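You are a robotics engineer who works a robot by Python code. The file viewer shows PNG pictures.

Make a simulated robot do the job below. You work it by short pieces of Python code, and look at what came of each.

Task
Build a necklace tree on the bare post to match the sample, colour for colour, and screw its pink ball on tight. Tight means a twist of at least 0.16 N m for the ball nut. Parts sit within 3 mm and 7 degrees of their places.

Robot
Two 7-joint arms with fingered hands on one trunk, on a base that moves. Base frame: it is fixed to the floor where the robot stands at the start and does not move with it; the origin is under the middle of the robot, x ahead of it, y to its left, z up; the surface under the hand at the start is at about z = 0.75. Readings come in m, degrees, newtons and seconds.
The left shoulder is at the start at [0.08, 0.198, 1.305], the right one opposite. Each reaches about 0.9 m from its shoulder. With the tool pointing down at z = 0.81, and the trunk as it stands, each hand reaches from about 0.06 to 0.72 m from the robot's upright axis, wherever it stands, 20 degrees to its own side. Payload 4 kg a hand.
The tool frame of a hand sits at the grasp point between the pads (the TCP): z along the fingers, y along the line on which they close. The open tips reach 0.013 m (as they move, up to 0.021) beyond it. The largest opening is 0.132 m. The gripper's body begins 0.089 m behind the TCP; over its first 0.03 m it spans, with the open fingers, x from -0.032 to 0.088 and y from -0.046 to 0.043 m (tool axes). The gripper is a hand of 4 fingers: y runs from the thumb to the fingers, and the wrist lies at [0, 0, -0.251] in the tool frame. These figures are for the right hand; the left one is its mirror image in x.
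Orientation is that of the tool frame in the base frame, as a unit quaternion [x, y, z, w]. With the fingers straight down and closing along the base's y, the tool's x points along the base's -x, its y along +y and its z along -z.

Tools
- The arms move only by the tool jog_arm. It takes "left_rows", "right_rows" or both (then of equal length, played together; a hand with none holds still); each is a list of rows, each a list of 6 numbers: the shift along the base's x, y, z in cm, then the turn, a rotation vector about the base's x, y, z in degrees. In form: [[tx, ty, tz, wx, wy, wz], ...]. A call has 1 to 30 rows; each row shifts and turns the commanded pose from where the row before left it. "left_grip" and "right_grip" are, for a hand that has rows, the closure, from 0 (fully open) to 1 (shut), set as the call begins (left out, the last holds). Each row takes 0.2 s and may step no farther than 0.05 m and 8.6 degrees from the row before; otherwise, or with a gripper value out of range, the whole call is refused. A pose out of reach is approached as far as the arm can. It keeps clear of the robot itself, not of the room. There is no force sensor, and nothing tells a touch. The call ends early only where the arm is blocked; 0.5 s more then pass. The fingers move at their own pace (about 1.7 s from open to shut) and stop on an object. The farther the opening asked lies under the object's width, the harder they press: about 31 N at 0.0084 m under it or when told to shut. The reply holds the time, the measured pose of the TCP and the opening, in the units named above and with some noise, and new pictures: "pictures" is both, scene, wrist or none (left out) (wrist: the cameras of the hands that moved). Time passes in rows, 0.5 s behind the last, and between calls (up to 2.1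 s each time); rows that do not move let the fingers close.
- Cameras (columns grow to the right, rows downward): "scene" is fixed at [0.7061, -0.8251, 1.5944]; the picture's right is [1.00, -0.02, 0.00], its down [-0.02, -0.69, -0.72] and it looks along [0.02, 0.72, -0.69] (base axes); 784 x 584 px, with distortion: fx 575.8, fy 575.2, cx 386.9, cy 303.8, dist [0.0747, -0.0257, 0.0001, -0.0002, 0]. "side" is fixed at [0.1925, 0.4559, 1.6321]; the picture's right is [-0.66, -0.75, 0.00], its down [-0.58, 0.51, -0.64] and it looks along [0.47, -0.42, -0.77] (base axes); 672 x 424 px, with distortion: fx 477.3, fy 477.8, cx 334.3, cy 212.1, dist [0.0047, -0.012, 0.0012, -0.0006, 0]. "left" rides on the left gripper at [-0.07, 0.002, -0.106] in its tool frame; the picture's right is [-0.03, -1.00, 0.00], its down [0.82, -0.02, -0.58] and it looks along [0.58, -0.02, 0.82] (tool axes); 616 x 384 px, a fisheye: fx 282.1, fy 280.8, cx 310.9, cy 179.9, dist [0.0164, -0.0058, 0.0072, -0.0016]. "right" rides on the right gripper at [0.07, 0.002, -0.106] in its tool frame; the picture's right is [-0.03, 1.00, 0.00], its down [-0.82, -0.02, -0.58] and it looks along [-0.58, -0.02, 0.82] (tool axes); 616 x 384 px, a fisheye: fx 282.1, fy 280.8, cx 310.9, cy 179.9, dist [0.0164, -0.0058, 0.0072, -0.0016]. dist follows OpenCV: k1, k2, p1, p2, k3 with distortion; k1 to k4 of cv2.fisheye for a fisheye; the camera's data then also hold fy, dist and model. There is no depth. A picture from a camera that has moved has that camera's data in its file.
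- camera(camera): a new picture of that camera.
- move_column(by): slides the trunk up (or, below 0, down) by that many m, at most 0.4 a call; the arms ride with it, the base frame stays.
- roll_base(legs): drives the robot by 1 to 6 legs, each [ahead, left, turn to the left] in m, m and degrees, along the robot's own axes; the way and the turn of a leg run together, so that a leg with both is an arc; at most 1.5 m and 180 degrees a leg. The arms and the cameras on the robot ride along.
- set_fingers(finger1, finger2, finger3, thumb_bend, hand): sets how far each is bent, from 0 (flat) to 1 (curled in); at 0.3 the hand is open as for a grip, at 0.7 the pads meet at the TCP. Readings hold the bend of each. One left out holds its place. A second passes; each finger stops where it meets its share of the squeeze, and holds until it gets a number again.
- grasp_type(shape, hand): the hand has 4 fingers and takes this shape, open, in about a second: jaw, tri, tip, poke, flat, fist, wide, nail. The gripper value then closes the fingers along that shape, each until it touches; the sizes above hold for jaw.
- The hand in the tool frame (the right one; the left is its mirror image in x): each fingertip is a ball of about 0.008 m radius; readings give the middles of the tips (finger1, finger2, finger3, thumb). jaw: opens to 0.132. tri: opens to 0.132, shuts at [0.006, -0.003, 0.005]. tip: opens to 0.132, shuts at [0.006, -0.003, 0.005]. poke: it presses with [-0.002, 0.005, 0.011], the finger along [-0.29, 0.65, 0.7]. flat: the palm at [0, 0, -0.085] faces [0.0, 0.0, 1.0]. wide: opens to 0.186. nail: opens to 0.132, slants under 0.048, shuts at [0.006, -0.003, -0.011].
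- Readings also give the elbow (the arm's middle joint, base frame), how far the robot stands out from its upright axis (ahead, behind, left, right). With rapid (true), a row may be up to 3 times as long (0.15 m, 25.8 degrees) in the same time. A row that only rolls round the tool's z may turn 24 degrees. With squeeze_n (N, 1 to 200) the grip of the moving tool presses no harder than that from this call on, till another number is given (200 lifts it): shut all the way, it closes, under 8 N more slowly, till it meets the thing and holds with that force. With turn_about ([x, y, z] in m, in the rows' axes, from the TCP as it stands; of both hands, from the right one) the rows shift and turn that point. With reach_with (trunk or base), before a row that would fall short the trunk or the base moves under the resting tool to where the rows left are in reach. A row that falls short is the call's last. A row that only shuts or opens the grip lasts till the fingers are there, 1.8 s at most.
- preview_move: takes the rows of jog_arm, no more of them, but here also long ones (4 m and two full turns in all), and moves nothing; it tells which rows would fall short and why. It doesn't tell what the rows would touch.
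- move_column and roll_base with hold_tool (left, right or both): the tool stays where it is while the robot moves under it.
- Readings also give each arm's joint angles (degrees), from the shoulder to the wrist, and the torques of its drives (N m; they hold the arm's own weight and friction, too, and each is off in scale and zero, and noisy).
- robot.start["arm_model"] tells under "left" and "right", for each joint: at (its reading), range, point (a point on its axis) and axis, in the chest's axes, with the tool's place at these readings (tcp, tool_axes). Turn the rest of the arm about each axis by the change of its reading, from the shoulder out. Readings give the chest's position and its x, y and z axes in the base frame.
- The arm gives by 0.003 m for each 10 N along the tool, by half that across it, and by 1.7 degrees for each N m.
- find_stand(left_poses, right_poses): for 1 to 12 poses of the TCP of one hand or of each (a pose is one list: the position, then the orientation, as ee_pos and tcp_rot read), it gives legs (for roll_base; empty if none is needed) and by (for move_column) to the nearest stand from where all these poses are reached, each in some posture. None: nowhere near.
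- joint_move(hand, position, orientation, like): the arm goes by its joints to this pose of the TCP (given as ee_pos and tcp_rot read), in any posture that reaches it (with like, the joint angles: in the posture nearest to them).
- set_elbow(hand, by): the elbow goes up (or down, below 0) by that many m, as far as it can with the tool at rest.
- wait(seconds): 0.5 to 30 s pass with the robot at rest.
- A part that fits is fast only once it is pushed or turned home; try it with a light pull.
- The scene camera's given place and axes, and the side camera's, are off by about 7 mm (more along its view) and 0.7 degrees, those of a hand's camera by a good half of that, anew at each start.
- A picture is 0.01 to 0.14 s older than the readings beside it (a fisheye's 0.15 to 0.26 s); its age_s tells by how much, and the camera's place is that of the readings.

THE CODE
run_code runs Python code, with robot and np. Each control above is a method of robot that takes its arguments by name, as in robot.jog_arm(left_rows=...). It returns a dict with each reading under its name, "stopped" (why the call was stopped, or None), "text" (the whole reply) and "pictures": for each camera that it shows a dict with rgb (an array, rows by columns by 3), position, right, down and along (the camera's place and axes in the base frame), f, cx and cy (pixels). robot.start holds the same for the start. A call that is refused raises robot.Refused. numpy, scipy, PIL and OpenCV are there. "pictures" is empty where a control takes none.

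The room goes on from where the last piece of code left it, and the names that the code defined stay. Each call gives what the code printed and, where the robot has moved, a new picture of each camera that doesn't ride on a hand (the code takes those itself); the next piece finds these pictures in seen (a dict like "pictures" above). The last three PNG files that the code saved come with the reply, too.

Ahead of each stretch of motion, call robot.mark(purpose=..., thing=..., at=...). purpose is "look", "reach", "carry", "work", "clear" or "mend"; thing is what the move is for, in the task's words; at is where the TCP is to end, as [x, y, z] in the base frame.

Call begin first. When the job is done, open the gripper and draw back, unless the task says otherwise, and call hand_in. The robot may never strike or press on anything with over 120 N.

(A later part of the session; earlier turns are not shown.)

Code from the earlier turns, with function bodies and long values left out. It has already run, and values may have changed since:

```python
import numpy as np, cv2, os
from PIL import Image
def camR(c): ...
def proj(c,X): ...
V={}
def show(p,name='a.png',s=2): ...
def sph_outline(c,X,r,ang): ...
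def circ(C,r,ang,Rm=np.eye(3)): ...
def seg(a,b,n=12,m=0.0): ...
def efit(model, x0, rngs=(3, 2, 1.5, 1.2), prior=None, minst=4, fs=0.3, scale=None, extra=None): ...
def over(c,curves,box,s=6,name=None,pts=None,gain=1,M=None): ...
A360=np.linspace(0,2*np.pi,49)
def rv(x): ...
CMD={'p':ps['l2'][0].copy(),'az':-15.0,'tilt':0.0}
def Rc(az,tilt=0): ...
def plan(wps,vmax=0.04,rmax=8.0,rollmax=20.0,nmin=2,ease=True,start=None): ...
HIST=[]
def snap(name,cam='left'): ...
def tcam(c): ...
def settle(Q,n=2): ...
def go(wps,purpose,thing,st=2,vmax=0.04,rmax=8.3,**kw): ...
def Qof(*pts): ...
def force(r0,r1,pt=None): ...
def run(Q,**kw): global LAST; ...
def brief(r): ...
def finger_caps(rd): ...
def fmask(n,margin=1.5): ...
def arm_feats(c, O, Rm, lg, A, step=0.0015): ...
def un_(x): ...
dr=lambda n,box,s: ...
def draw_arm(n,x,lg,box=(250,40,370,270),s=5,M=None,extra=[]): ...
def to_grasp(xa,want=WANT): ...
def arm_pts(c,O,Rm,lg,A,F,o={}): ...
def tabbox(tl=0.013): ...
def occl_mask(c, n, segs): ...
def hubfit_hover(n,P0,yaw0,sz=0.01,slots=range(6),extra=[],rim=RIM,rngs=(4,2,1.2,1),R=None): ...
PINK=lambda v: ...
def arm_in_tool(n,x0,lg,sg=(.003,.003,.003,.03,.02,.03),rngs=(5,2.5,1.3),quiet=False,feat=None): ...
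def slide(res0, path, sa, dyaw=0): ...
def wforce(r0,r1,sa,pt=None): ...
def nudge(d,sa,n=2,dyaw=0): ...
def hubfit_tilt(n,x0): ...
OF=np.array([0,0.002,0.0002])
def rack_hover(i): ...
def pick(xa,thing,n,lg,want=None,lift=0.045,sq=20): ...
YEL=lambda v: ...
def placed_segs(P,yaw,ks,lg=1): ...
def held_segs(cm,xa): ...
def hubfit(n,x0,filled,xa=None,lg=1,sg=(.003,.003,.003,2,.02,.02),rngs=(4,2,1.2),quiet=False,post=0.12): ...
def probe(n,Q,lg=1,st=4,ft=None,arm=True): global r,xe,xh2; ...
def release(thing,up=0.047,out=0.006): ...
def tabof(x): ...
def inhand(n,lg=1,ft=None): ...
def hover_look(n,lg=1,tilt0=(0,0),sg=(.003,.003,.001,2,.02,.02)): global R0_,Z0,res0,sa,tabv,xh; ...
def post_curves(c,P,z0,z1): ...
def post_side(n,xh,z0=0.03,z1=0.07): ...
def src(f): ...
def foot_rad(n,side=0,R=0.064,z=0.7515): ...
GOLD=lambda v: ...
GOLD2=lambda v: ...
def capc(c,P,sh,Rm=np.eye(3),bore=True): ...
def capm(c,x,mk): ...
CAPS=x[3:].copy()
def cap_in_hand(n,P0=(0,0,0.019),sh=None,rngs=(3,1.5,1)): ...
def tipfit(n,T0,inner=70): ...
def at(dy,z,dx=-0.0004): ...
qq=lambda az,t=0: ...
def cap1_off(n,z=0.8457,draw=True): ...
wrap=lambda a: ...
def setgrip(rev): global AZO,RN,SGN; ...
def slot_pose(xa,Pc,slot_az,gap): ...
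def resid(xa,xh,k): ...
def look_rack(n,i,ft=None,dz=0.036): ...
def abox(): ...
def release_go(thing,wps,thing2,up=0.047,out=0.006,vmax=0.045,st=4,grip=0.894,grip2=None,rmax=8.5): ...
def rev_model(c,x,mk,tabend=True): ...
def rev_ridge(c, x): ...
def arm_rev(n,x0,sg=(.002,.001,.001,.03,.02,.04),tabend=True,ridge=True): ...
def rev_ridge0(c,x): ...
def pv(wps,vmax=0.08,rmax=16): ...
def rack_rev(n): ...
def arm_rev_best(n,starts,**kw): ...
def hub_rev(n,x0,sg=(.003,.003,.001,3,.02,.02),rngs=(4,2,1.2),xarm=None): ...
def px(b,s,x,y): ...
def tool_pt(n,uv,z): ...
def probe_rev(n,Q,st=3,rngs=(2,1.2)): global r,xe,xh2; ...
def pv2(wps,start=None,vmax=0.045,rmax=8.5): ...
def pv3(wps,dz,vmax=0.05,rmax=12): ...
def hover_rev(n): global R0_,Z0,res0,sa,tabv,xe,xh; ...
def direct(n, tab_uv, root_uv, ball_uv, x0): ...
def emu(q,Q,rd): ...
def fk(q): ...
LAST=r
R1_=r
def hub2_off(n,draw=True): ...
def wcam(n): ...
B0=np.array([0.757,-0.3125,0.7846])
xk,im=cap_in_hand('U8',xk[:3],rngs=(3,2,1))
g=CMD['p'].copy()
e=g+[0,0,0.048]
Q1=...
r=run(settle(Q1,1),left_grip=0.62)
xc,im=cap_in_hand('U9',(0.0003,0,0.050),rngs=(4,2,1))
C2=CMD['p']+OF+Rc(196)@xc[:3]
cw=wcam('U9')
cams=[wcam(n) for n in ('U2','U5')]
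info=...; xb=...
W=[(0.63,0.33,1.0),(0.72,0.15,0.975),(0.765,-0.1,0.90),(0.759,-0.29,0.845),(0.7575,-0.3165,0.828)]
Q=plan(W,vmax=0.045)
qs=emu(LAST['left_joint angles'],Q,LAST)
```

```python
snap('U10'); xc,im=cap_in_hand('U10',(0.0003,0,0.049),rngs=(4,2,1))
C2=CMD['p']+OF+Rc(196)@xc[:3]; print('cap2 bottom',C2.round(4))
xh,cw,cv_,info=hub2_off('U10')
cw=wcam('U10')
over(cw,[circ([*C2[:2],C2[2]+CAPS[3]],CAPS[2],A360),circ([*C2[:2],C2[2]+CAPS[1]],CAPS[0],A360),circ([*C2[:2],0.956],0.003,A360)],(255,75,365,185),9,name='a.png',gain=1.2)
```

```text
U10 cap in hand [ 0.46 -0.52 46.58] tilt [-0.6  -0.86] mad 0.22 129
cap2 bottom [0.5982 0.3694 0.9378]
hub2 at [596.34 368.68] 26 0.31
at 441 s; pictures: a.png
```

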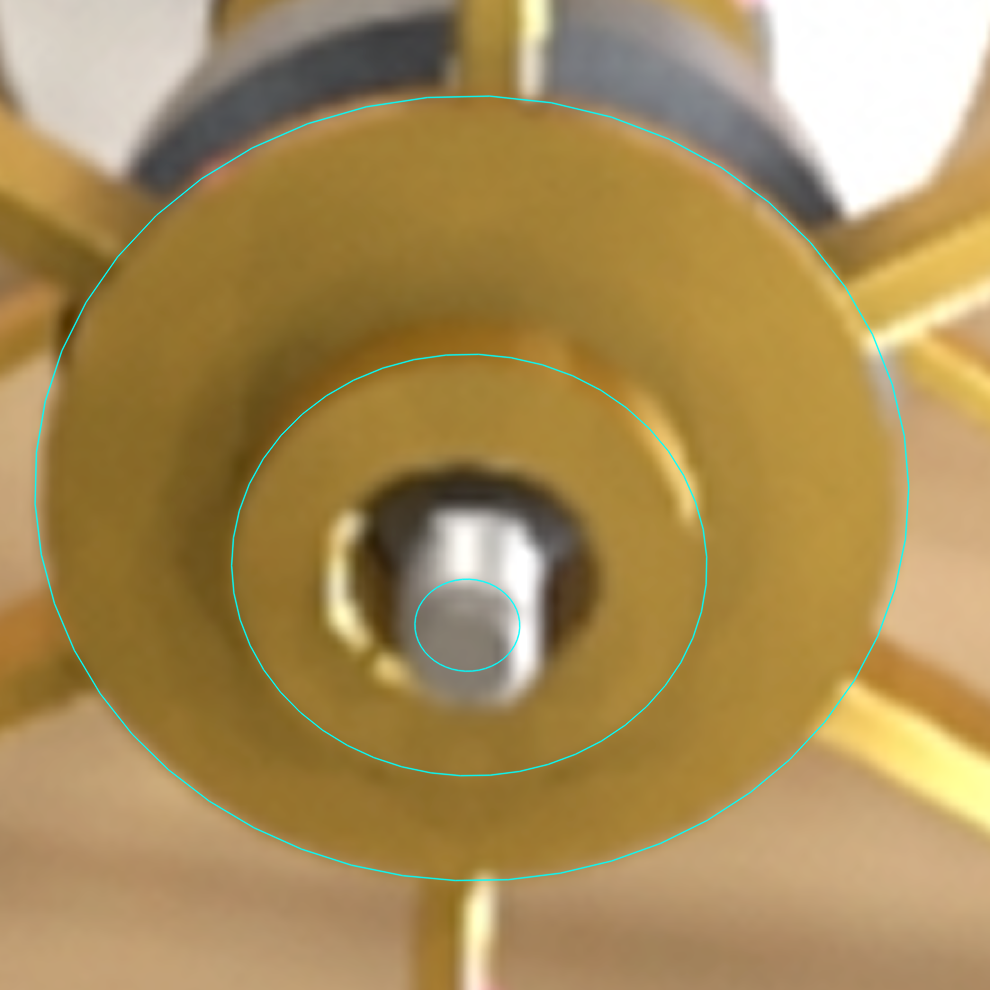

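```python
W=[(0.63,0.33,1.0),(0.72,0.15,0.975),(0.765,-0.1,0.90),(0.759,-0.29,0.845),(0.7578,-0.3175,0.828)]
r=go(W,'reach','pink ball nut',vmax=0.043,st=0)
LAST=robot.grasp_type(shape='jaw',hand='left'); brief(LAST)
snap('B1'); show(V['B1'],'b.png',2)
cw=wcam('B1')
xb,info=efit(lambda x:[(cw,sph_outline(cw,x[:3],x[3],np.radians(np.linspace(-50,230,50))),{})],np.r_[0.758,-0.3155,0.7845,0.0144],rngs=(6,3,2,1.2),scale=[1e-3]*4,prior=(np.r_[0.758,-0.3155,0.7845,0.0144],np.array([.01,.01,.0003,.001])))
print(xb.round(4),info['mad'],info['n'])
u=proj(cw,xb[None,:3])[0]; over(cw,[sph_outline(cw,xb[:3],xb[3],A360),circ([xb[0],xb[1],0.7564],0.012,A360)],(u[0]-50,u[1]-60,u[0]+50,u[1]+40),9,gain=1.3,name='a.png',M=info['M'])
```

```text
20 rows t 446.3  cmd [ 0.7578 -0.3175  0.828 ] az 196.0 err [1.1 3.9 1.5] [-0.16  0.32 -0.26] w 0.0493 q [-16, -4, 49, 60, 132, 132, 89]
t 447.2  cmd [ 0.7578 -0.3175  0.828 ] az 196.0 err [1.1 3.9 1.5] [-0.16  0.32 -0.26] w 0.1249 q [-16, -4, 49, 60, 132, 132, 89]
[ 0.7572 -0.3141  0.7845  0.0147] 0.1657060567674272 50
at 447 s; pictures: scene, side, b.png, a.png
```

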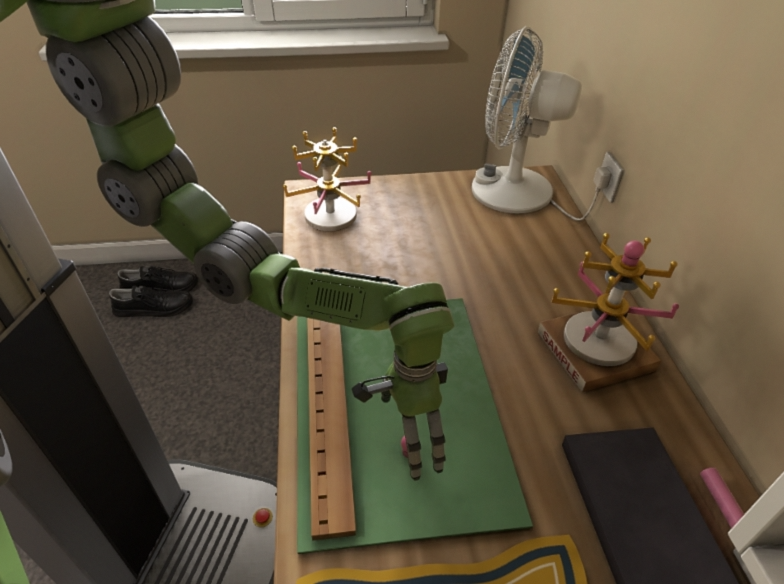

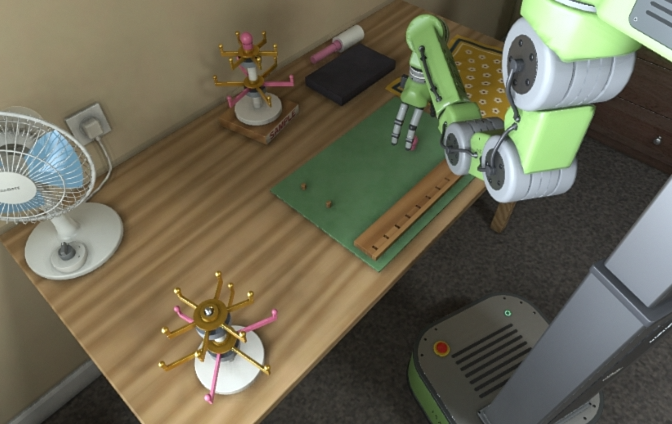

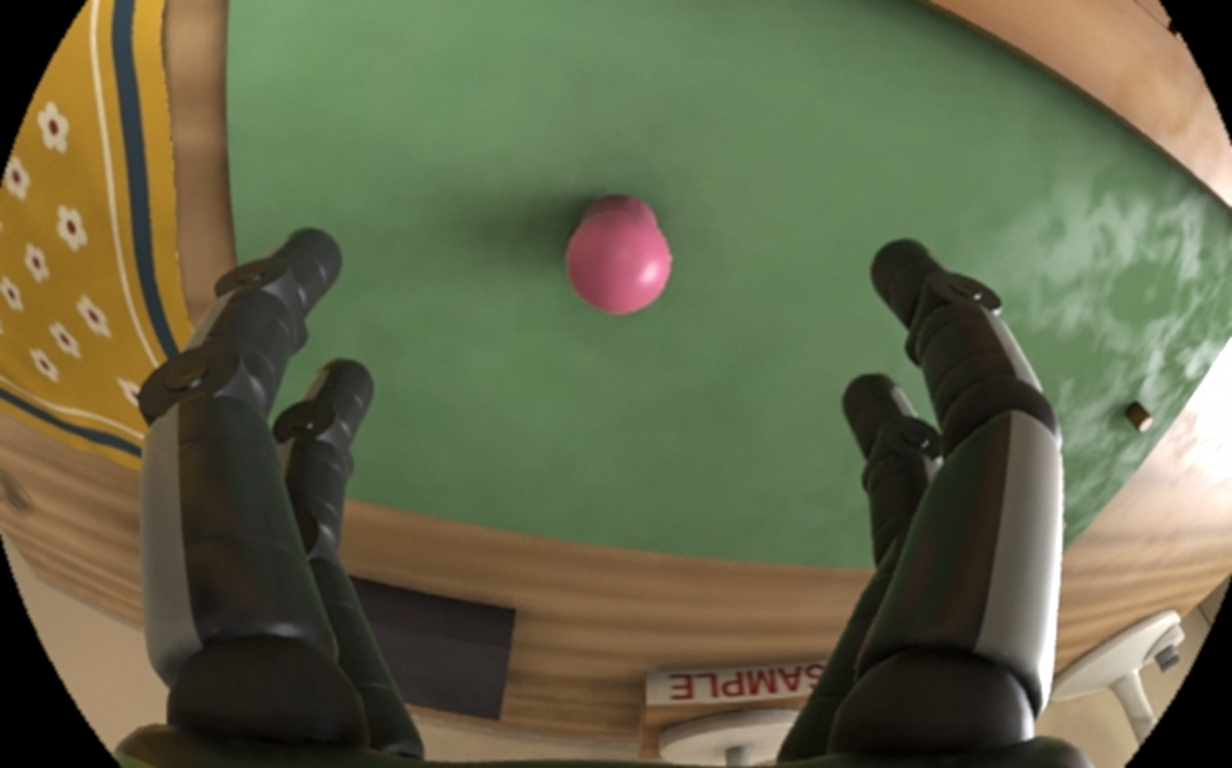

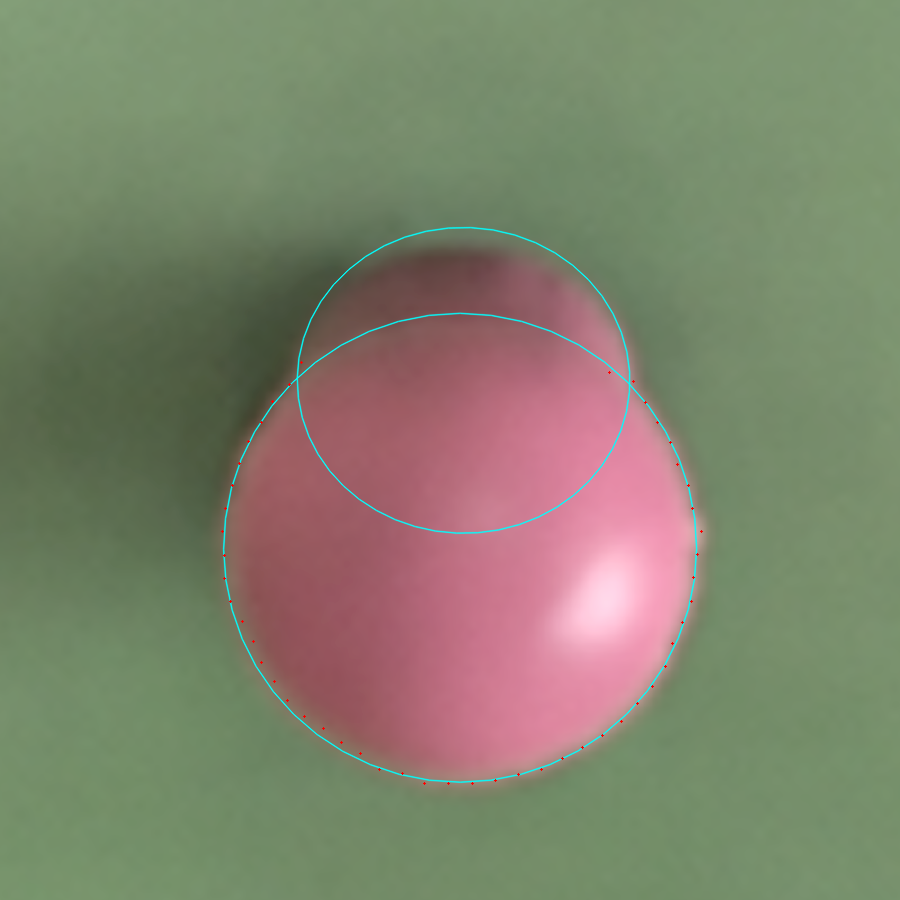

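```python
g=xb[:3]-OF+[0,0,0.0045]
r=go([(g[0],g[1],0.81),tuple(g)],'reach','pink ball nut',vmax=0.008,st=3,left_grip=0.76)
snap('B2'); show(V['B2'],'b.png',2)
c1=wcam('B1'); c2=wcam('B2'); mk2=fmask('B2'); AB=np.radians(np.linspace(-45,225,50))
xb,info=efit(lambda x:[(c1,sph_outline(c1,x[:3],x[3],AB),{}),(c2,sph_outline(c2,x[:3],x[3],AB),{'mask':mk2})],xb,rngs=(5,3,2,1.2),scale=[1e-3]*4)
print(xb.round(5),info['mad'],info['n'],'in tool',((xb[:3]-CMD['p']-OF)@Rc(196)*1e3).round(2)); print(r['left_fingertips'])
u=proj(c2,xb[None,:3])[0]; over(c2,[sph_outline(c2,xb[:3],xb[3],A360),circ([xb[0],xb[1],0.7564],0.012,A360)],(u[0]-75,u[1]-70,u[0]+75,u[1]+60),8,gain=1.3,name='a.png',M=info['M'][1:])
```

```text
10 rows t 449.8  cmd [ 0.7572 -0.3161  0.7888] az 196.0 err [-0.9  3.2  1.2] [-0.16  0.32 -0.26] w 0.031 q [-16, -2, 42, 60, 137, 124, 94]
[ 0.7589 -0.3137  0.7809  0.0151] 0.2562272524417406 90 in tool [1.73 0.09 8.1 ]
[[-0.0185, 0.0177, 0.004], [0.0178, 0.0189, 0.0041], [0.0177, -0.0195, 0.0031], [-0.0187, -0.0235, 0.005]]
at 450 s; pictures: scene, side, b.png, a.png
```

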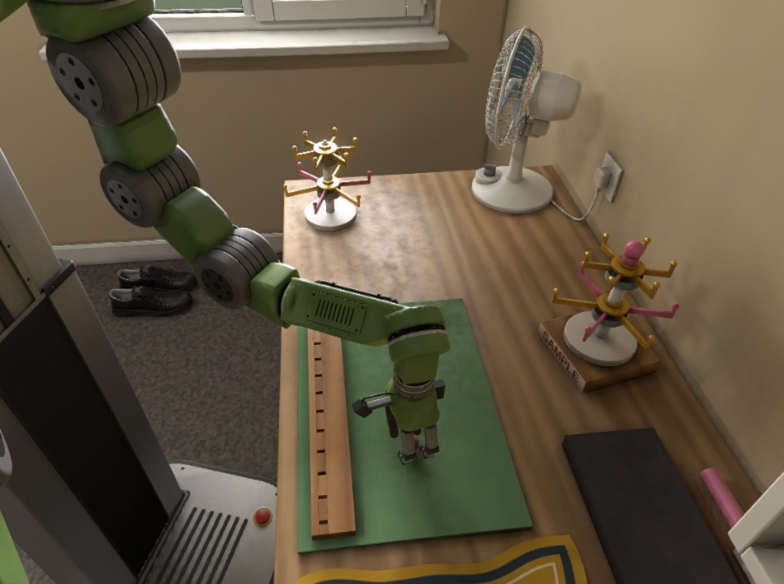

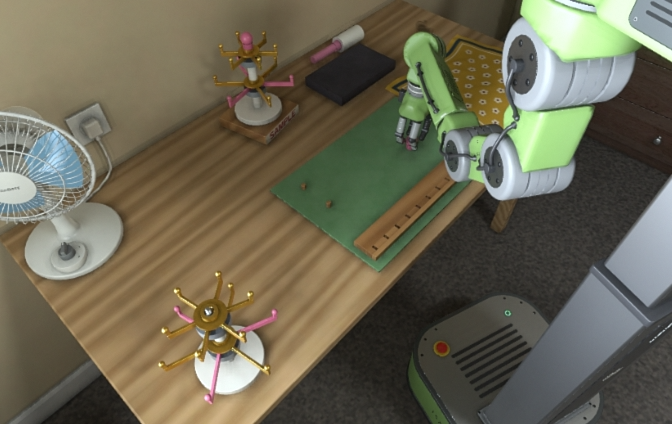

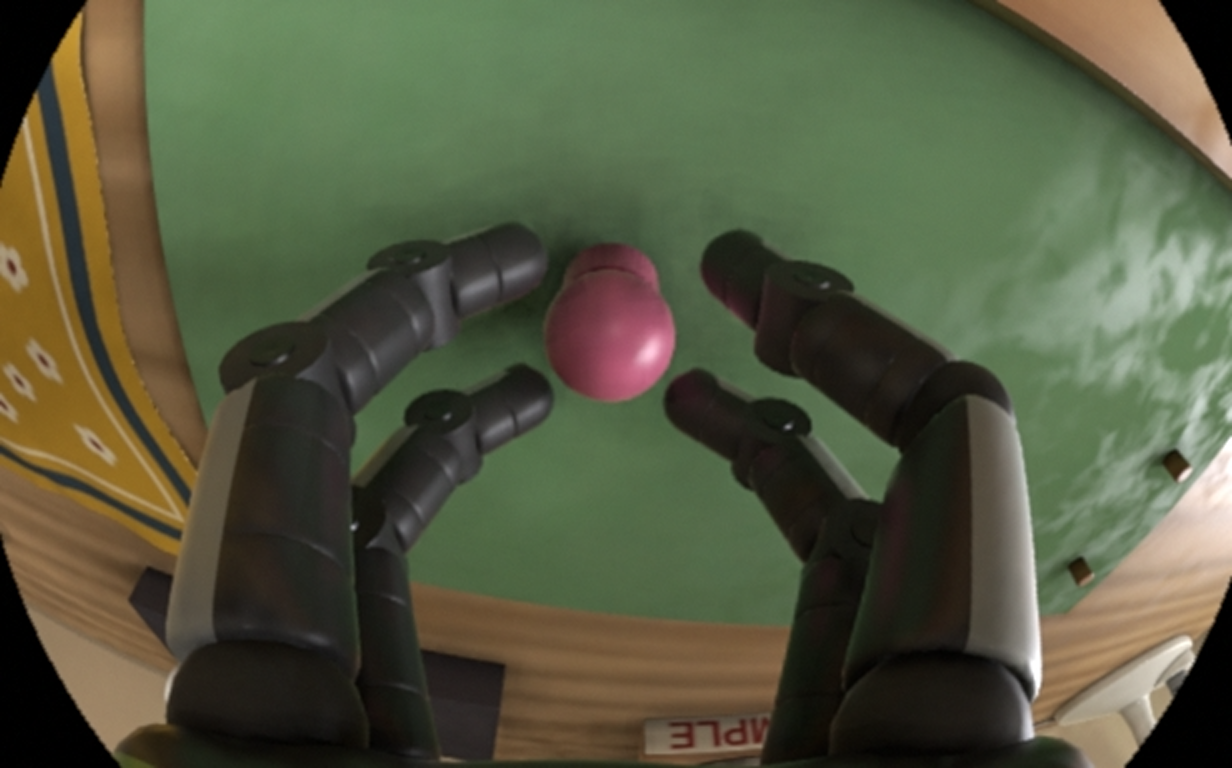

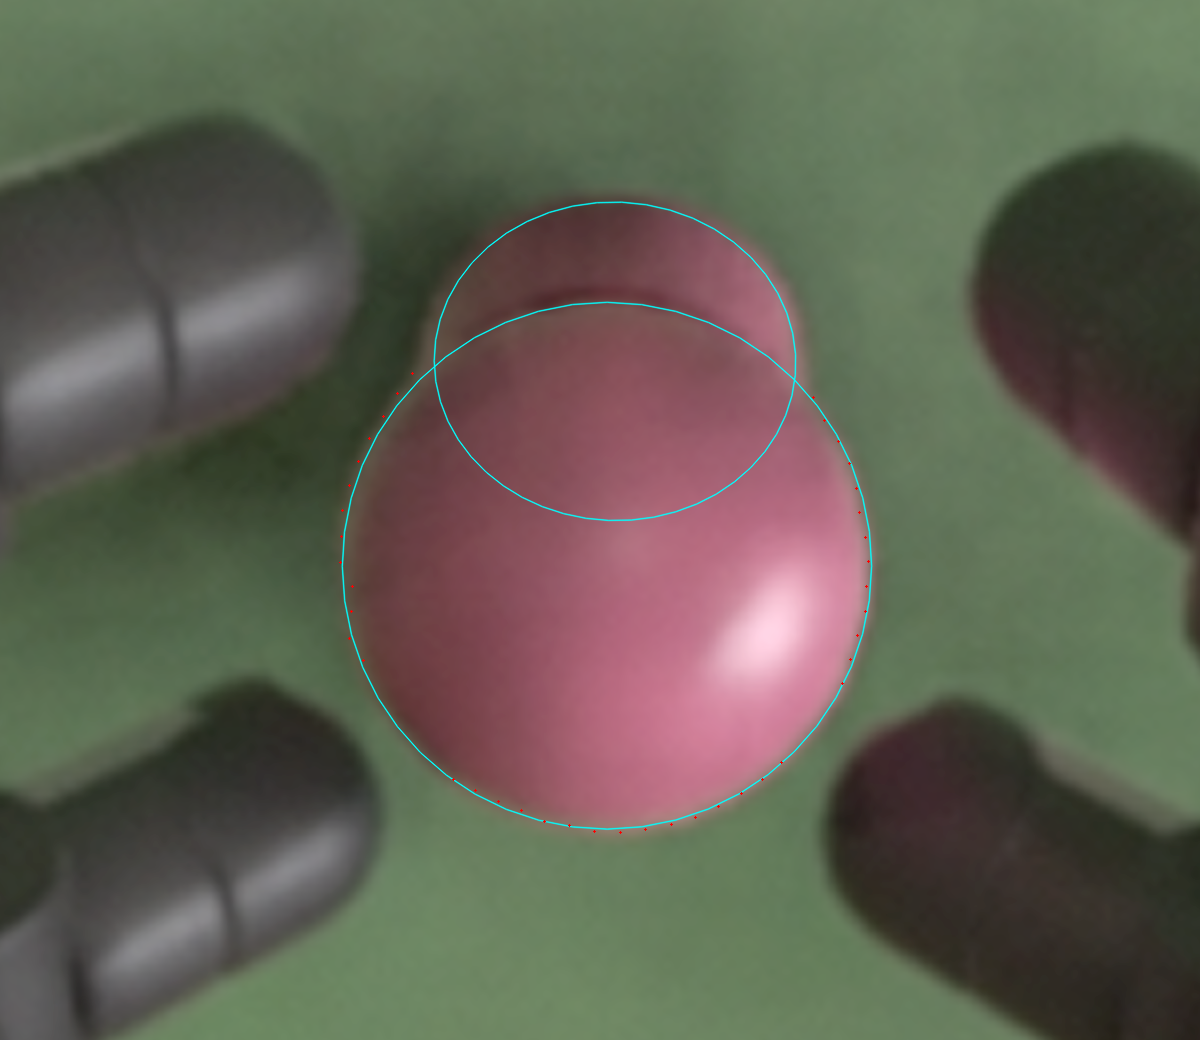

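```python
print(LAST['text'][:600])
seen_=set()
for h in HIST:
    d=h[1]
    if d['left_shape']=='jaw':
        k=round(d['left_gripper_width'],3)
        if k not in seen_ and k<0.05:
            seen_.add(k); print(round(d['time_s']),d['left_gripper_width'],d['left_bend'],np.array(d['left_fingertips'])[:,1:].ravel())
snap('B3'); show(V['B3'],'b.png',2)
```

```text
time_s: 449.8
left_ee_pos: [0.7563, -0.3129, 0.79]
left_tcp_rot: [0.991, 0.137, -0.003, 0.001]
left_gripper_width: 0.031
left_shape: jaw
left_bend: [0.64, 0.64, 0.64, 0.6]
left_fingertips: [[-0.0185, 0.0177, 0.004], [0.0178, 0.0189, 0.0041], [0.0177, -0.0195, 0.0031], [-0.0187, -0.0235, 0.005]]
left_joint angles: [-16.3, -2.2, 41.9, 60.1, 137.1, 124.0, 93.8]
left_joint torques: [-0.95, 11.9, 10.59, 7.23, 0.08, 0.14, 0.02]
left_elbow: [0.4955, -0.1521, 1.0259]
right_ee_pos: [0.6318, -0.9762, 0.9642]
right_tcp_rot: [0.13, 0.992, 0.001, -0.002]
right_gripper_width: 0.1317
right_shape: jaw
right_b
30 0.0429 [0.56, 0.56, 0.56, 0.58] [ 0.031   0.0054  0.0313  0.0047 -0.0295  0.0064 -0.0298  0.0062]
35 0.0414 [0.58, 0.58, 0.58, 0.58] [ 0.0287  0.0039  0.0283  0.0043 -0.0283  0.0035 -0.0276  0.0041]
38 0.0416 [0.59, 0.58, 0.58, 0.58] [ 0.0287  0.0039  0.029   0.0038 -0.0283  0.0035 -0.0276  0.0041]
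50 0.0257 [0.62, 0.62, 0.62, 0.62] [ 0.0211  0.0055  0.0212  0.005  -0.0207  0.0055 -0.0207  0.0047]
55 0.0143 [0.66, 0.66, 0.66, 0.66] [ 0.0151  0.0047  0.0156  0.0048 -0.0149  0.0047 -0.0149  0.0045]
58 0.0017 [0.7, 0.7, 0.71, 0.7] [ 0.0085  0.0036  0.0076  0.0052 -0.0067  0.0054 -0.0068  0.0036]
78 0.0149 [0.66, 0.66, 0.66, 0.65] [ 0.0153  0.005   0.0157  0.0054 -0.0151  0.0044 -0.0155  0.0054]
86 0.0029 [0.71, 0.71, 0.7, 0.69] [ 0.0071  0.0048  0.007   0.0053 -0.0085  0.0035 -0.0074  0.004 ]
124 0.0036 [0.71, 0.7, 0.71, 0.68] [ 0.0054  0.0043  0.0073  0.0043 -0.0069  0.004  -0.0085  0.0044]
163 0.0013 [0.7, 0.71, 0.7, 0.7] [ 0.0086  0.0049  0.0061  0.0041 -0.0077  0.0044 -0.0063  0.0056]
191 0.0003 [0.7, 0.71, 0.7, 0.7] [ 0.008   0.0049  0.0072  0.005  -0.0083  0.0042 -0.0066  0.0053]
212 0.0245 [0.62, 0.63, 0.62, 0.63] [ 0.0213  0.005   0.0206  0.0045 -0.0199  0.0055 -0.0211  0.0051]
214 0.0198 [0.64, 0.64, 0.64, 0.64] [ 0.0162  0.0047  0.0169  0.0045 -0.0168  0.0046 -0.0166  0.0051]
330 0.0156 [0.66, 0.66, 0.66, 0.65] [ 0.0145  0.0055  0.0143  0.0051 -0.0152  0.0046 -0.0148  0.0044]
350 0.0169 [0.66, 0.66, 0.66, 0.65] [ 0.0149  0.0054  0.0145  0.005  -0.0149  0.0045 -0.0158  0.0049]
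356 0.013 [0.66, 0.66, 0.66, 0.66] [ 0.0149  0.0054  0.0145  0.005  -0.0149  0.0045 -0.015   0.0061]
450 0.031 [0.64, 0.64, 0.64, 0.6] [ 0.0177  0.004   0.0189  0.0041 -0.0195  0.0031 -0.0235  0.005 ]
at 450 s; pictures: b.png
```

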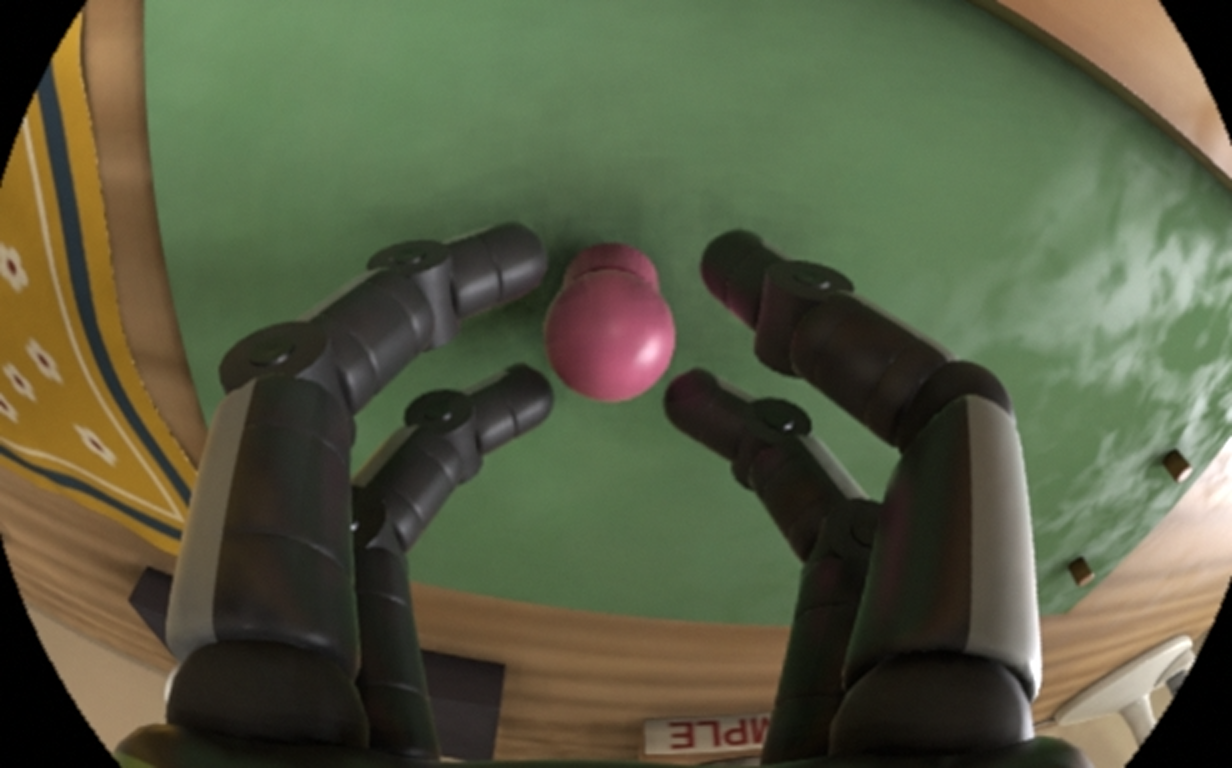

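```python
for h in HIST:
    d=h[1]
    if 222<d['time_s']<300 or d['time_s']<32 or d['time_s']>440:
        print(round(d['time_s'],1),d['left_shape'],d['left_gripper_width'],d['left_bend'],(np.array(d['left_fingertips'])[:,1:].ravel()*1e3).round(1))
print(V['B1']['read']['left_bend'],V['B1']['read']['left_fingertips'])
```

```text
7.7 tri 0.0525 [0.54, 0.54, 0.54, 0.54] [ 34.1   6.8  33.8   6.  -34.3   6.6 -33.4   4.6]
9.8 tri 0.0525 [0.54, 0.54, 0.54, 0.54] [ 34.1   6.8  33.8   6.  -34.3   6.6 -33.4   4.6]
14.4 fingers 0.0534 [0.54, 0.65, 0.64, 0.54] [ 34.1   6.8  16.6   5.8 -17.4   6.  -33.4   4.6]
16.2 fingers 0.0534 [0.54, 0.65, 0.64, 0.54] [ 34.1   6.8  16.6   5.8 -17.4   6.  -33.4   4.6]
18.6 fingers 0.0534 [0.54, 0.65, 0.64, 0.54] [ 34.1   6.8  16.6   5.8 -17.4   6.  -33.4   4.6]
20.7 fingers 0.0534 [0.54, 0.65, 0.65, 0.54] [ 34.1   6.8  16.6   5.8 -15.7   6.  -33.4   4.6]
26.8 jaw 0.0727 [0.48, 0.48, 0.48, 0.48] [ 44.9   5.3  44.2   4.6 -44.3   5.4 -45.    5.3]
28.2 jaw 0.0727 [0.48, 0.48, 0.48, 0.48] [ 44.9   5.3  44.2   4.6 -44.3   5.4 -45.    5.3]
29.7 jaw 0.0429 [0.56, 0.56, 0.56, 0.58] [ 31.    5.4  31.3   4.7 -29.5   6.4 -29.8   6.2]
223.8 nail 0.0515 [0.57, 0.57, 0.57, 0.4] [ 33.8  -8.4  33.7  -7.7 -33.6  -7.9 -34.2  -7.4]
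224.9 nail 0.0377 [0.63, 0.63, 0.63, 0.48] [ 27.  -10.   25.7  -9.5 -26.8 -11.  -26.4  -9.8]
227.0 nail 0.0364 [0.63, 0.64, 0.63, 0.48] [ 26.7 -11.1  26.  -11.3 -26.8 -11.  -26.4  -9.8]
231.1 nail 0.0364 [0.64, 0.64, 0.63, 0.48] [ 26.7 -11.1  25.7 -11.4 -26.8 -11.  -26.4  -9.8]
232.8 nail 0.0364 [0.64, 0.64, 0.63, 0.48] [ 26.7 -11.1  25.7 -11.4 -26.8 -11.  -26.4  -9.8]
235.3 nail 0.0361 [0.64, 0.64, 0.63, 0.48] [ 26.7 -11.1  25.7 -11.4 -26.8 -11.  -26.6 -11. ]
238.3 nail 0.0495 [0.58, 0.58, 0.58, 0.4] [ 32.9  -9.6  33.   -9.3 -33.  -10.4 -33.  -10.3]
242.8 jaw 0.0425 [0.57, 0.57, 0.57, 0.57] [ 29.3   5.   28.5   5.5 -28.9   5.8 -28.7   4.6]
244.3 jaw 0.0425 [0.57, 0.57, 0.57, 0.57] [ 29.3   5.   28.5   5.5 -28.9   5.8 -28.7   4.6]
247.4 fingers 0.0426 [0.57, 0.65, 0.64, 0.57] [ 29.3   5.   16.1   5.7 -16.9   7.  -28.7   4.6]
251.1 fingers 0.0426 [0.57, 0.65, 0.64, 0.57] [ 29.3   5.   16.1   5.7 -16.9   7.  -28.7   4.6]
253.6 fingers 0.0426 [0.57, 0.64, 0.65, 0.57] [ 29.3   5.   17.1   6.1 -16.3   7.7 -28.7   4.6]
255.3 fingers 0.0426 [0.57, 0.64, 0.65, 0.57] [ 29.3   5.   17.1   6.1 -16.3   7.7 -28.7   4.6]
257.3 jaw 0.0428 [0.57, 0.57, 0.57, 0.57] [ 30.8   4.2  29.9   5.6 -29.7   5.3 -28.7   4.6]
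263.2 jaw 0.0717 [0.48, 0.48, 0.48, 0.48] [ 44.1   5.   44.1   5.3 -44.1   4.3 -43.7   5. ]
264.9 jaw 0.0717 [0.48, 0.48, 0.48, 0.48] [ 44.1   5.   44.1   5.3 -44.1   4.3 -43.7   5. ]
267.5 jaw 0.0424 [0.58, 0.58, 0.58, 0.57] [ 27.8   4.9  29.1   3.5 -28.4   4.9 -27.2   4. ]
270.3 jaw 0.0416 [0.58, 0.58, 0.58, 0.58] [ 27.8   4.9  29.1   3.5 -28.4   4.9 -27.2   4. ]
276.6 jaw 0.0416 [0.59, 0.58, 0.58, 0.58] [ 27.4   5.1  29.1   3.5 -28.4   4.9 -26.9   3.8]
278.9 jaw 0.0416 [0.59, 0.58, 0.58, 0.58] [ 27.4   5.1  29.1   3.5 -28.4   4.9 -26.9   3.8]
281.0 jaw 0.0417 [0.59, 0.58, 0.58, 0.58] [ 26.6   4.   29.1   3.5 -28.4   4.9 -26.9   3.8]
283.1 jaw 0.0417 [0.59, 0.58, 0.58, 0.58] [ 26.6   4.   29.1   3.5 -28.4   4.9 -26.9   3.8]
286.2 jaw 0.0634 [0.51, 0.51, 0.51, 0.5] [ 39.4   5.2  40.6   5.7 -39.5   5.1 -38.6   5.4]
292.3 jaw 0.0147 [0.66, 0.66, 0.66, 0.65] [ 14.8   5.4  15.6   4.7 -15.    4.6 -14.7   5. ]
293.9 jaw 0.0147 [0.66, 0.66, 0.66, 0.65] [ 14.8   5.4  15.6   4.7 -15.    4.6 -14.7   5. ]
295.3 jaw 0.0012 [0.71, 0.72, 0.72, 0.69] [ 6.7  3.4  5.   4.  -3.2  3.4 -7.2  3.5]
297.0 jaw 0.0012 [0.71, 0.72, 0.72, 0.69] [ 6.7  3.4  5.   4.  -3.2  3.4 -7.2  3.5]
441.2 nail 0.0493 [0.58, 0.58, 0.58, 0.4] [ 33.1  -9.4  32.9  -9.5 -33.2 -10.5 -33.4  -9.6]
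446.3 nail 0.0493 [0.58, 0.58, 0.58, 0.4] [ 33.1  -9.4  32.9  -9.5 -33.2 -10.5 -33.4  -9.6]
449.8 jaw 0.031 [0.64, 0.64, 0.64, 0.6] [ 17.7   4.   18.9   4.1 -19.5   3.1 -23.5   5. ]
[0.3, 0.31, 0.3, 0.33] [[-0.0182, 0.0741, 0.005], [0.0178, 0.0728, 0.005], [0.0179, -0.073, 0.0049], [-0.0191, -0.0727, 0.0063]]
at 450 s; pictures: none, as the robot has not moved
```

```python
def nut_curves(c,P,Rm,sh,top=False,ab=115):
    # P: ball centre, Rm: axes (z up the nut), sh: R, neck r, centre height, neck height
    R_,rn,hc,hn=sh; up=Rm[:,2]; Bm=P-up*hc; d=Rm.T@(c['position']-P); a=np.arctan2(d[1],d[0])
    dn=proj(c,(P+up*0.005)[None])[0]-proj(c,P[None])[0]
    D=P-c['position']; w=D/np.linalg.norm(D); u=camR(c)[0]; u=u-w*(u@w); u/=np.linalg.norm(u); v=np.cross(w,u); a0=np.arctan2(up@v,up@u)
    out=[sph_outline(c,P,R_,a0+np.radians(np.linspace(-ab,ab,50))),circ(Bm,rn,a+np.radians(np.linspace(-70,70,24)),Rm)]
    s=np.arccos(min(1,rn/np.hypot(d[0],d[1])))
    for sg in(1,-1):
        e=Rm@np.array([np.cos(a+sg*s),np.sin(a+sg*s),0])*rn
        out.append(seg(Bm+e+up*0.001,Bm+e+up*hn*0.7,6))
    if top: out.append(circ(Bm+up*hn,rn,a+np.radians(np.linspace(-60,60,20)),Rm))
    return out
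PK=lambda im:(im[...,0].astype(float)-im[...,1])
```

```text
at 450 s; pictures: none, as the robot has not moved
```

```python
names=['U2','U5','B1','B2']; CW=[wcam(n) for n in names]; I3=np.eye(3)
def mdl(x,fe=None):
    out=[]
    for i,c in enumerate(CW):
        P=np.r_[x[:2],0.7564+x[4]]+x[6+3*i:9+3*i]
        for k in nut_curves(c,P,I3,x[2:6],top=False): out.append((c,k,{'feat':fe}))
    return out
x0=np.r_[0.758,-0.3145,0.0147,0.012,0.027,0.015,np.zeros(12)]
x0[6:12]=[0,-0.0015,0,0,-0.0015,0]
for fe in (None,PINK):
    xn,info=efit(lambda x:mdl(x,fe),x0,rngs=(4,3,2,1.2),scale=[1e-3]*18,prior=(np.r_[x0[:6],np.zeros(12)],np.r_[.01,.01,.002,.002,.005,.0001,np.tile([.001,.001,.0006],4)]),minst=2)
    print((xn[:6]*1e3).round(2),(xn[6:]*1e3).round(2),info['mad'],info['n'])
    P=np.r_[xn[:2],0.7564+xn[4]]+xn[15:18]; print('in tool',((P-CMD['p']-OF)@Rc(196)*1e3).round(2))
ims=[]
for i,c in enumerate(CW):
    P=np.r_[xn[:2],0.7564+xn[4]]+xn[6+3*i:9+3*i]; u=proj(c,P[None])[0]
    ims.append(over(c,nut_curves(c,P,I3,xn[2:6],top=True),(u[0]-55,u[1]-55,u[0]+45,u[1]+45),6,gain=1.3))
Image.fromarray(np.vstack([np.hstack(ims[:2]),np.hstack(ims[2:])])).save('a.png')
```

```text
[ 758.51 -312.96   14.76   12.41   25.13   15.  ] [-0.1   1.04  0.25 -0.21  0.34 -0.36  0.13 -0.55  0.22  0.18 -0.81  0.26] 0.21791297742902527 332
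in tool [1.51 0.08 7.21]
[ 758.48 -312.99   14.81   12.35   25.03   15.  ] [-0.12  1.1   0.32 -0.26  0.33 -0.25  0.1  -0.65  0.29  0.29 -0.76  0.02] 0.13911730990676544 336
in tool [1.6  0.09 7.55]
at 450 s; pictures: a.png
```

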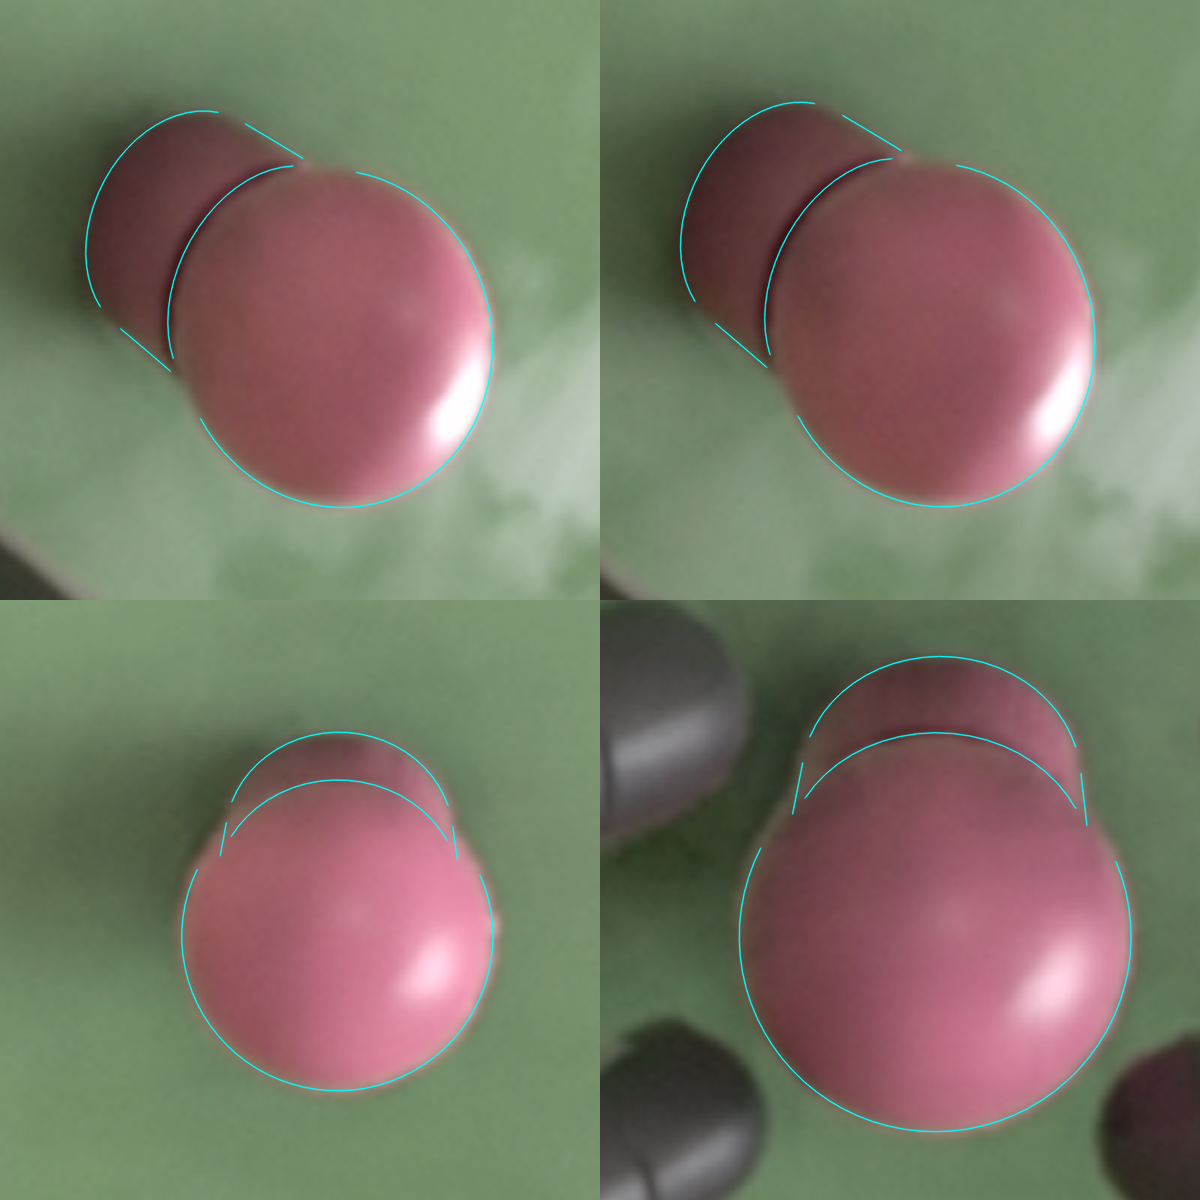

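```python
NUT=np.array([0.0148,0.01235,0.0250,0.0153])
def nut_in_hand(n,P0,rngs=(3,2,1.2),draw=True):
    c=tcam(V[n]); mk=fmask(n,margin=2); F=np.diag([1,-1,-1.])
    m=lambda x:[(c,k,{'feat':PINK,'mask':mk}) for k in nut_curves(c,x[:3],rv([x[3],x[4],0])@F,NUT)]
    x0=np.r_[P0[:3],0,0]
    x,info=efit(m,x0,rngs=rngs,prior=(x0,np.array([.003,.003,.003,.1,.1])),scale=[1e-3]*3+[.02]*2,minst=2)
    bot=x[:3]-(rv([x[3],x[4],0])@F)[:,2]*NUT[2]
    print(n,'ball in hand',(x[:3]*1e3).round(2),'tilt',np.degrees(x[3:]).round(2),'foot',(bot*1e3).round(2),'mad %.2f'%info['mad'],info['n'])
    return x,bot,over(c,[k for _,k,_ in m(x)],(235,95,385,225),8,M=info['M'],gain=1.3)
xk,bot,im=nut_in_hand('B3',(0.0016,0,0.0075))
g=CMD['p']+Rc(196)@[0.0017,0,0.0033]
r=go([tuple(g)],'reach','pink ball nut',vmax=0.004,st=1); R0_=r
print(r['left_bend'],r['left_fingertips'])
snap('B4'); xk,bot,im=nut_in_hand('B4',(0,0,0.0042)); Image.fromarray(im).save('a.png')
```

```text
B3 ball in hand [1.3  0.11 7.15] tilt [0.05 0.3 ] foot [ 1.43  0.09 32.15] mad 0.11 70
4 rows t 450.7  cmd [ 0.7588 -0.3156  0.7855] az 196.0 err [-0.3  2.6  1.7] [-0.18  0.44 -0.13] w 0.0307 q [-16, -2, 41, 60, 138, 123, 94]
[0.6, 0.61, 0.61, 0.61] [[-0.019, 0.0237, 0.0054], [0.0183, 0.023, 0.0044], [0.0179, -0.0241, 0.0049], [-0.0175, -0.0244, 0.0052]]
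B4 ball in hand [-0.38  0.15  4.85] tilt [-0.08  0.19] foot [-0.29  0.19 29.85] mad 0.09 84
at 451 s; pictures: scene, side, a.png
```

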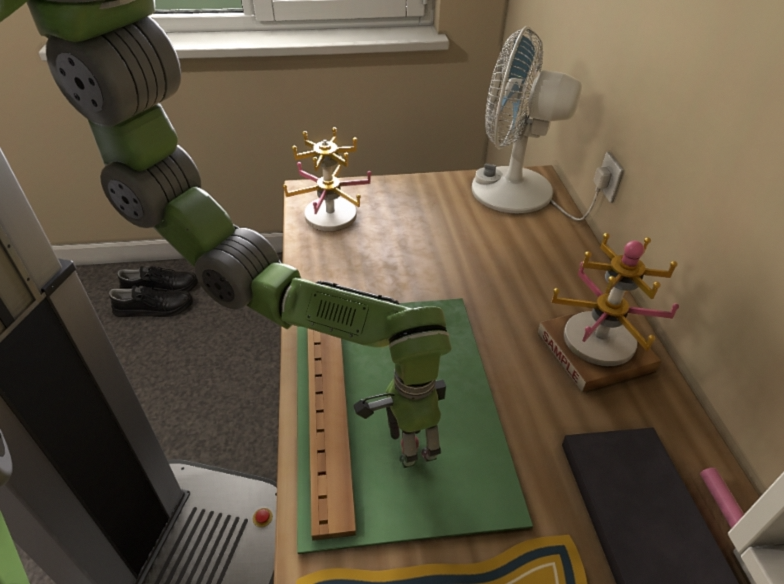

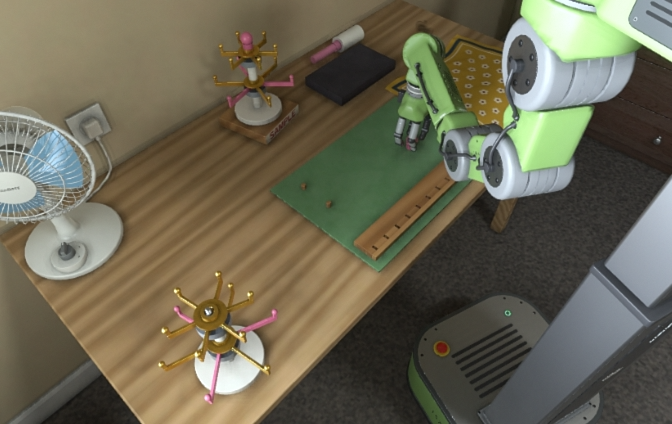

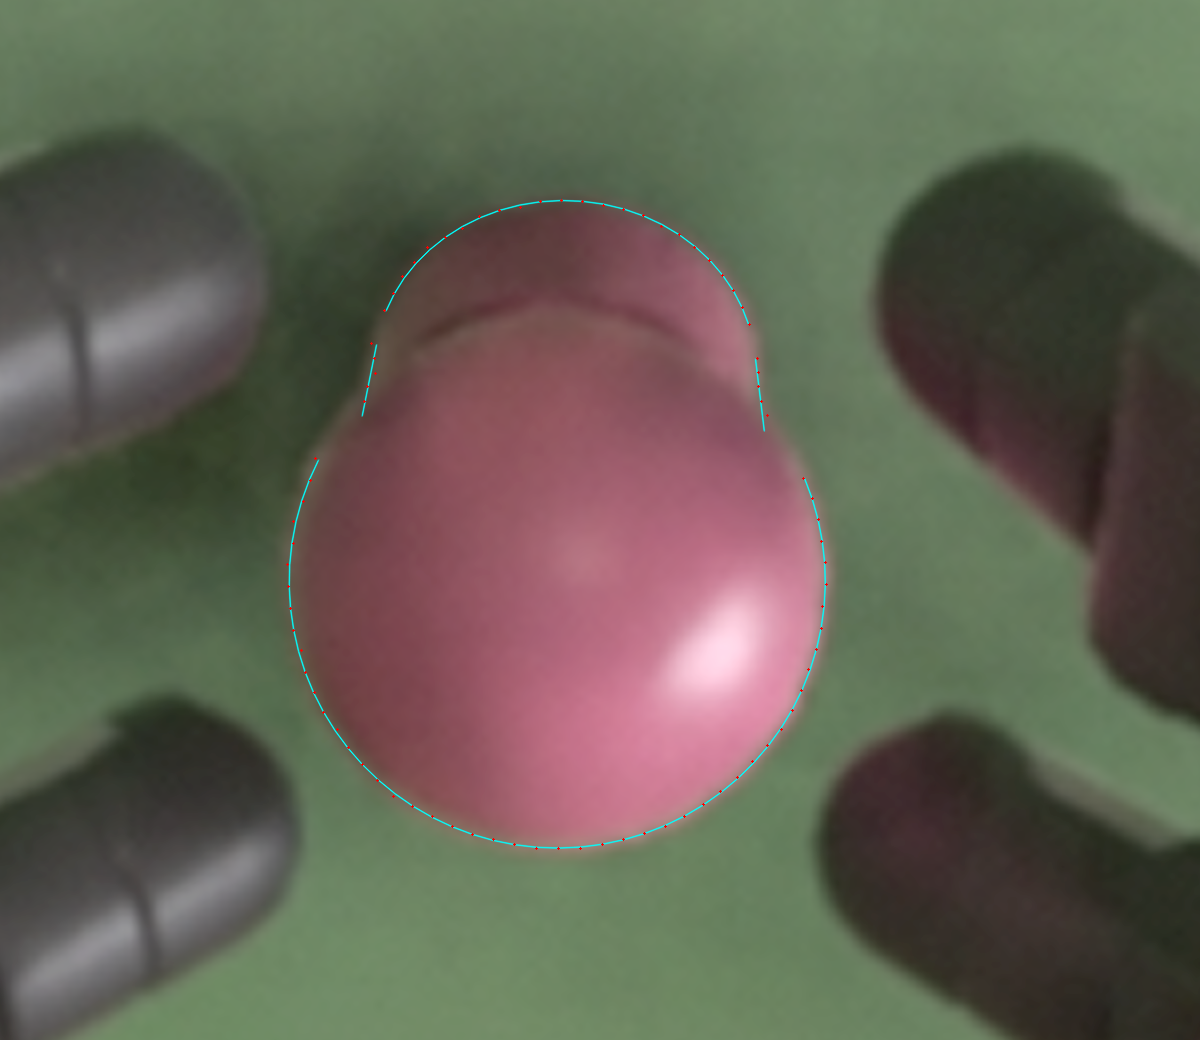

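```python
g=CMD['p']+Rc(196)@[-0.0002,0,0.0005]
robot.mark(purpose='reach',thing='pink ball nut',at=g.round(4).tolist())
r=run(Qof(g,g,g,g,g),left_grip=1.0,squeeze_n=12)
print(r['left_bend'],r['left_fingertips'],force(R0_,r).round(1))
snap('B5'); xk,bot,im=nut_in_hand('B5',(0,0,0.0042)); Image.fromarray(im).save('a.png'); show(V['B5'],'b.png',2)
```

```text
t 452.7  cmd [ 0.7586 -0.3157  0.785 ] az 196.0 err [0.1 4.4 1.6] [-0.27  0.31 -0.13] w 0.0 q [-16, -2, 41, 60, 138, 123, 94]
[0.71, 0.72, 0.71, 0.7] [[-0.0186, 0.0067, 0.0047], [0.0184, 0.0046, 0.0041], [0.0176, -0.0069, 0.0043], [-0.0183, -0.0045, 0.0062]] [ 0.1 -0.1 -0.5]
B5 ball in hand [ 1.72 -0.38  2.84] tilt [-0. -0.] foot [ 1.72 -0.38 27.84] mad 0.09 9
at 453 s; pictures: scene, side, a.png, b.png
```

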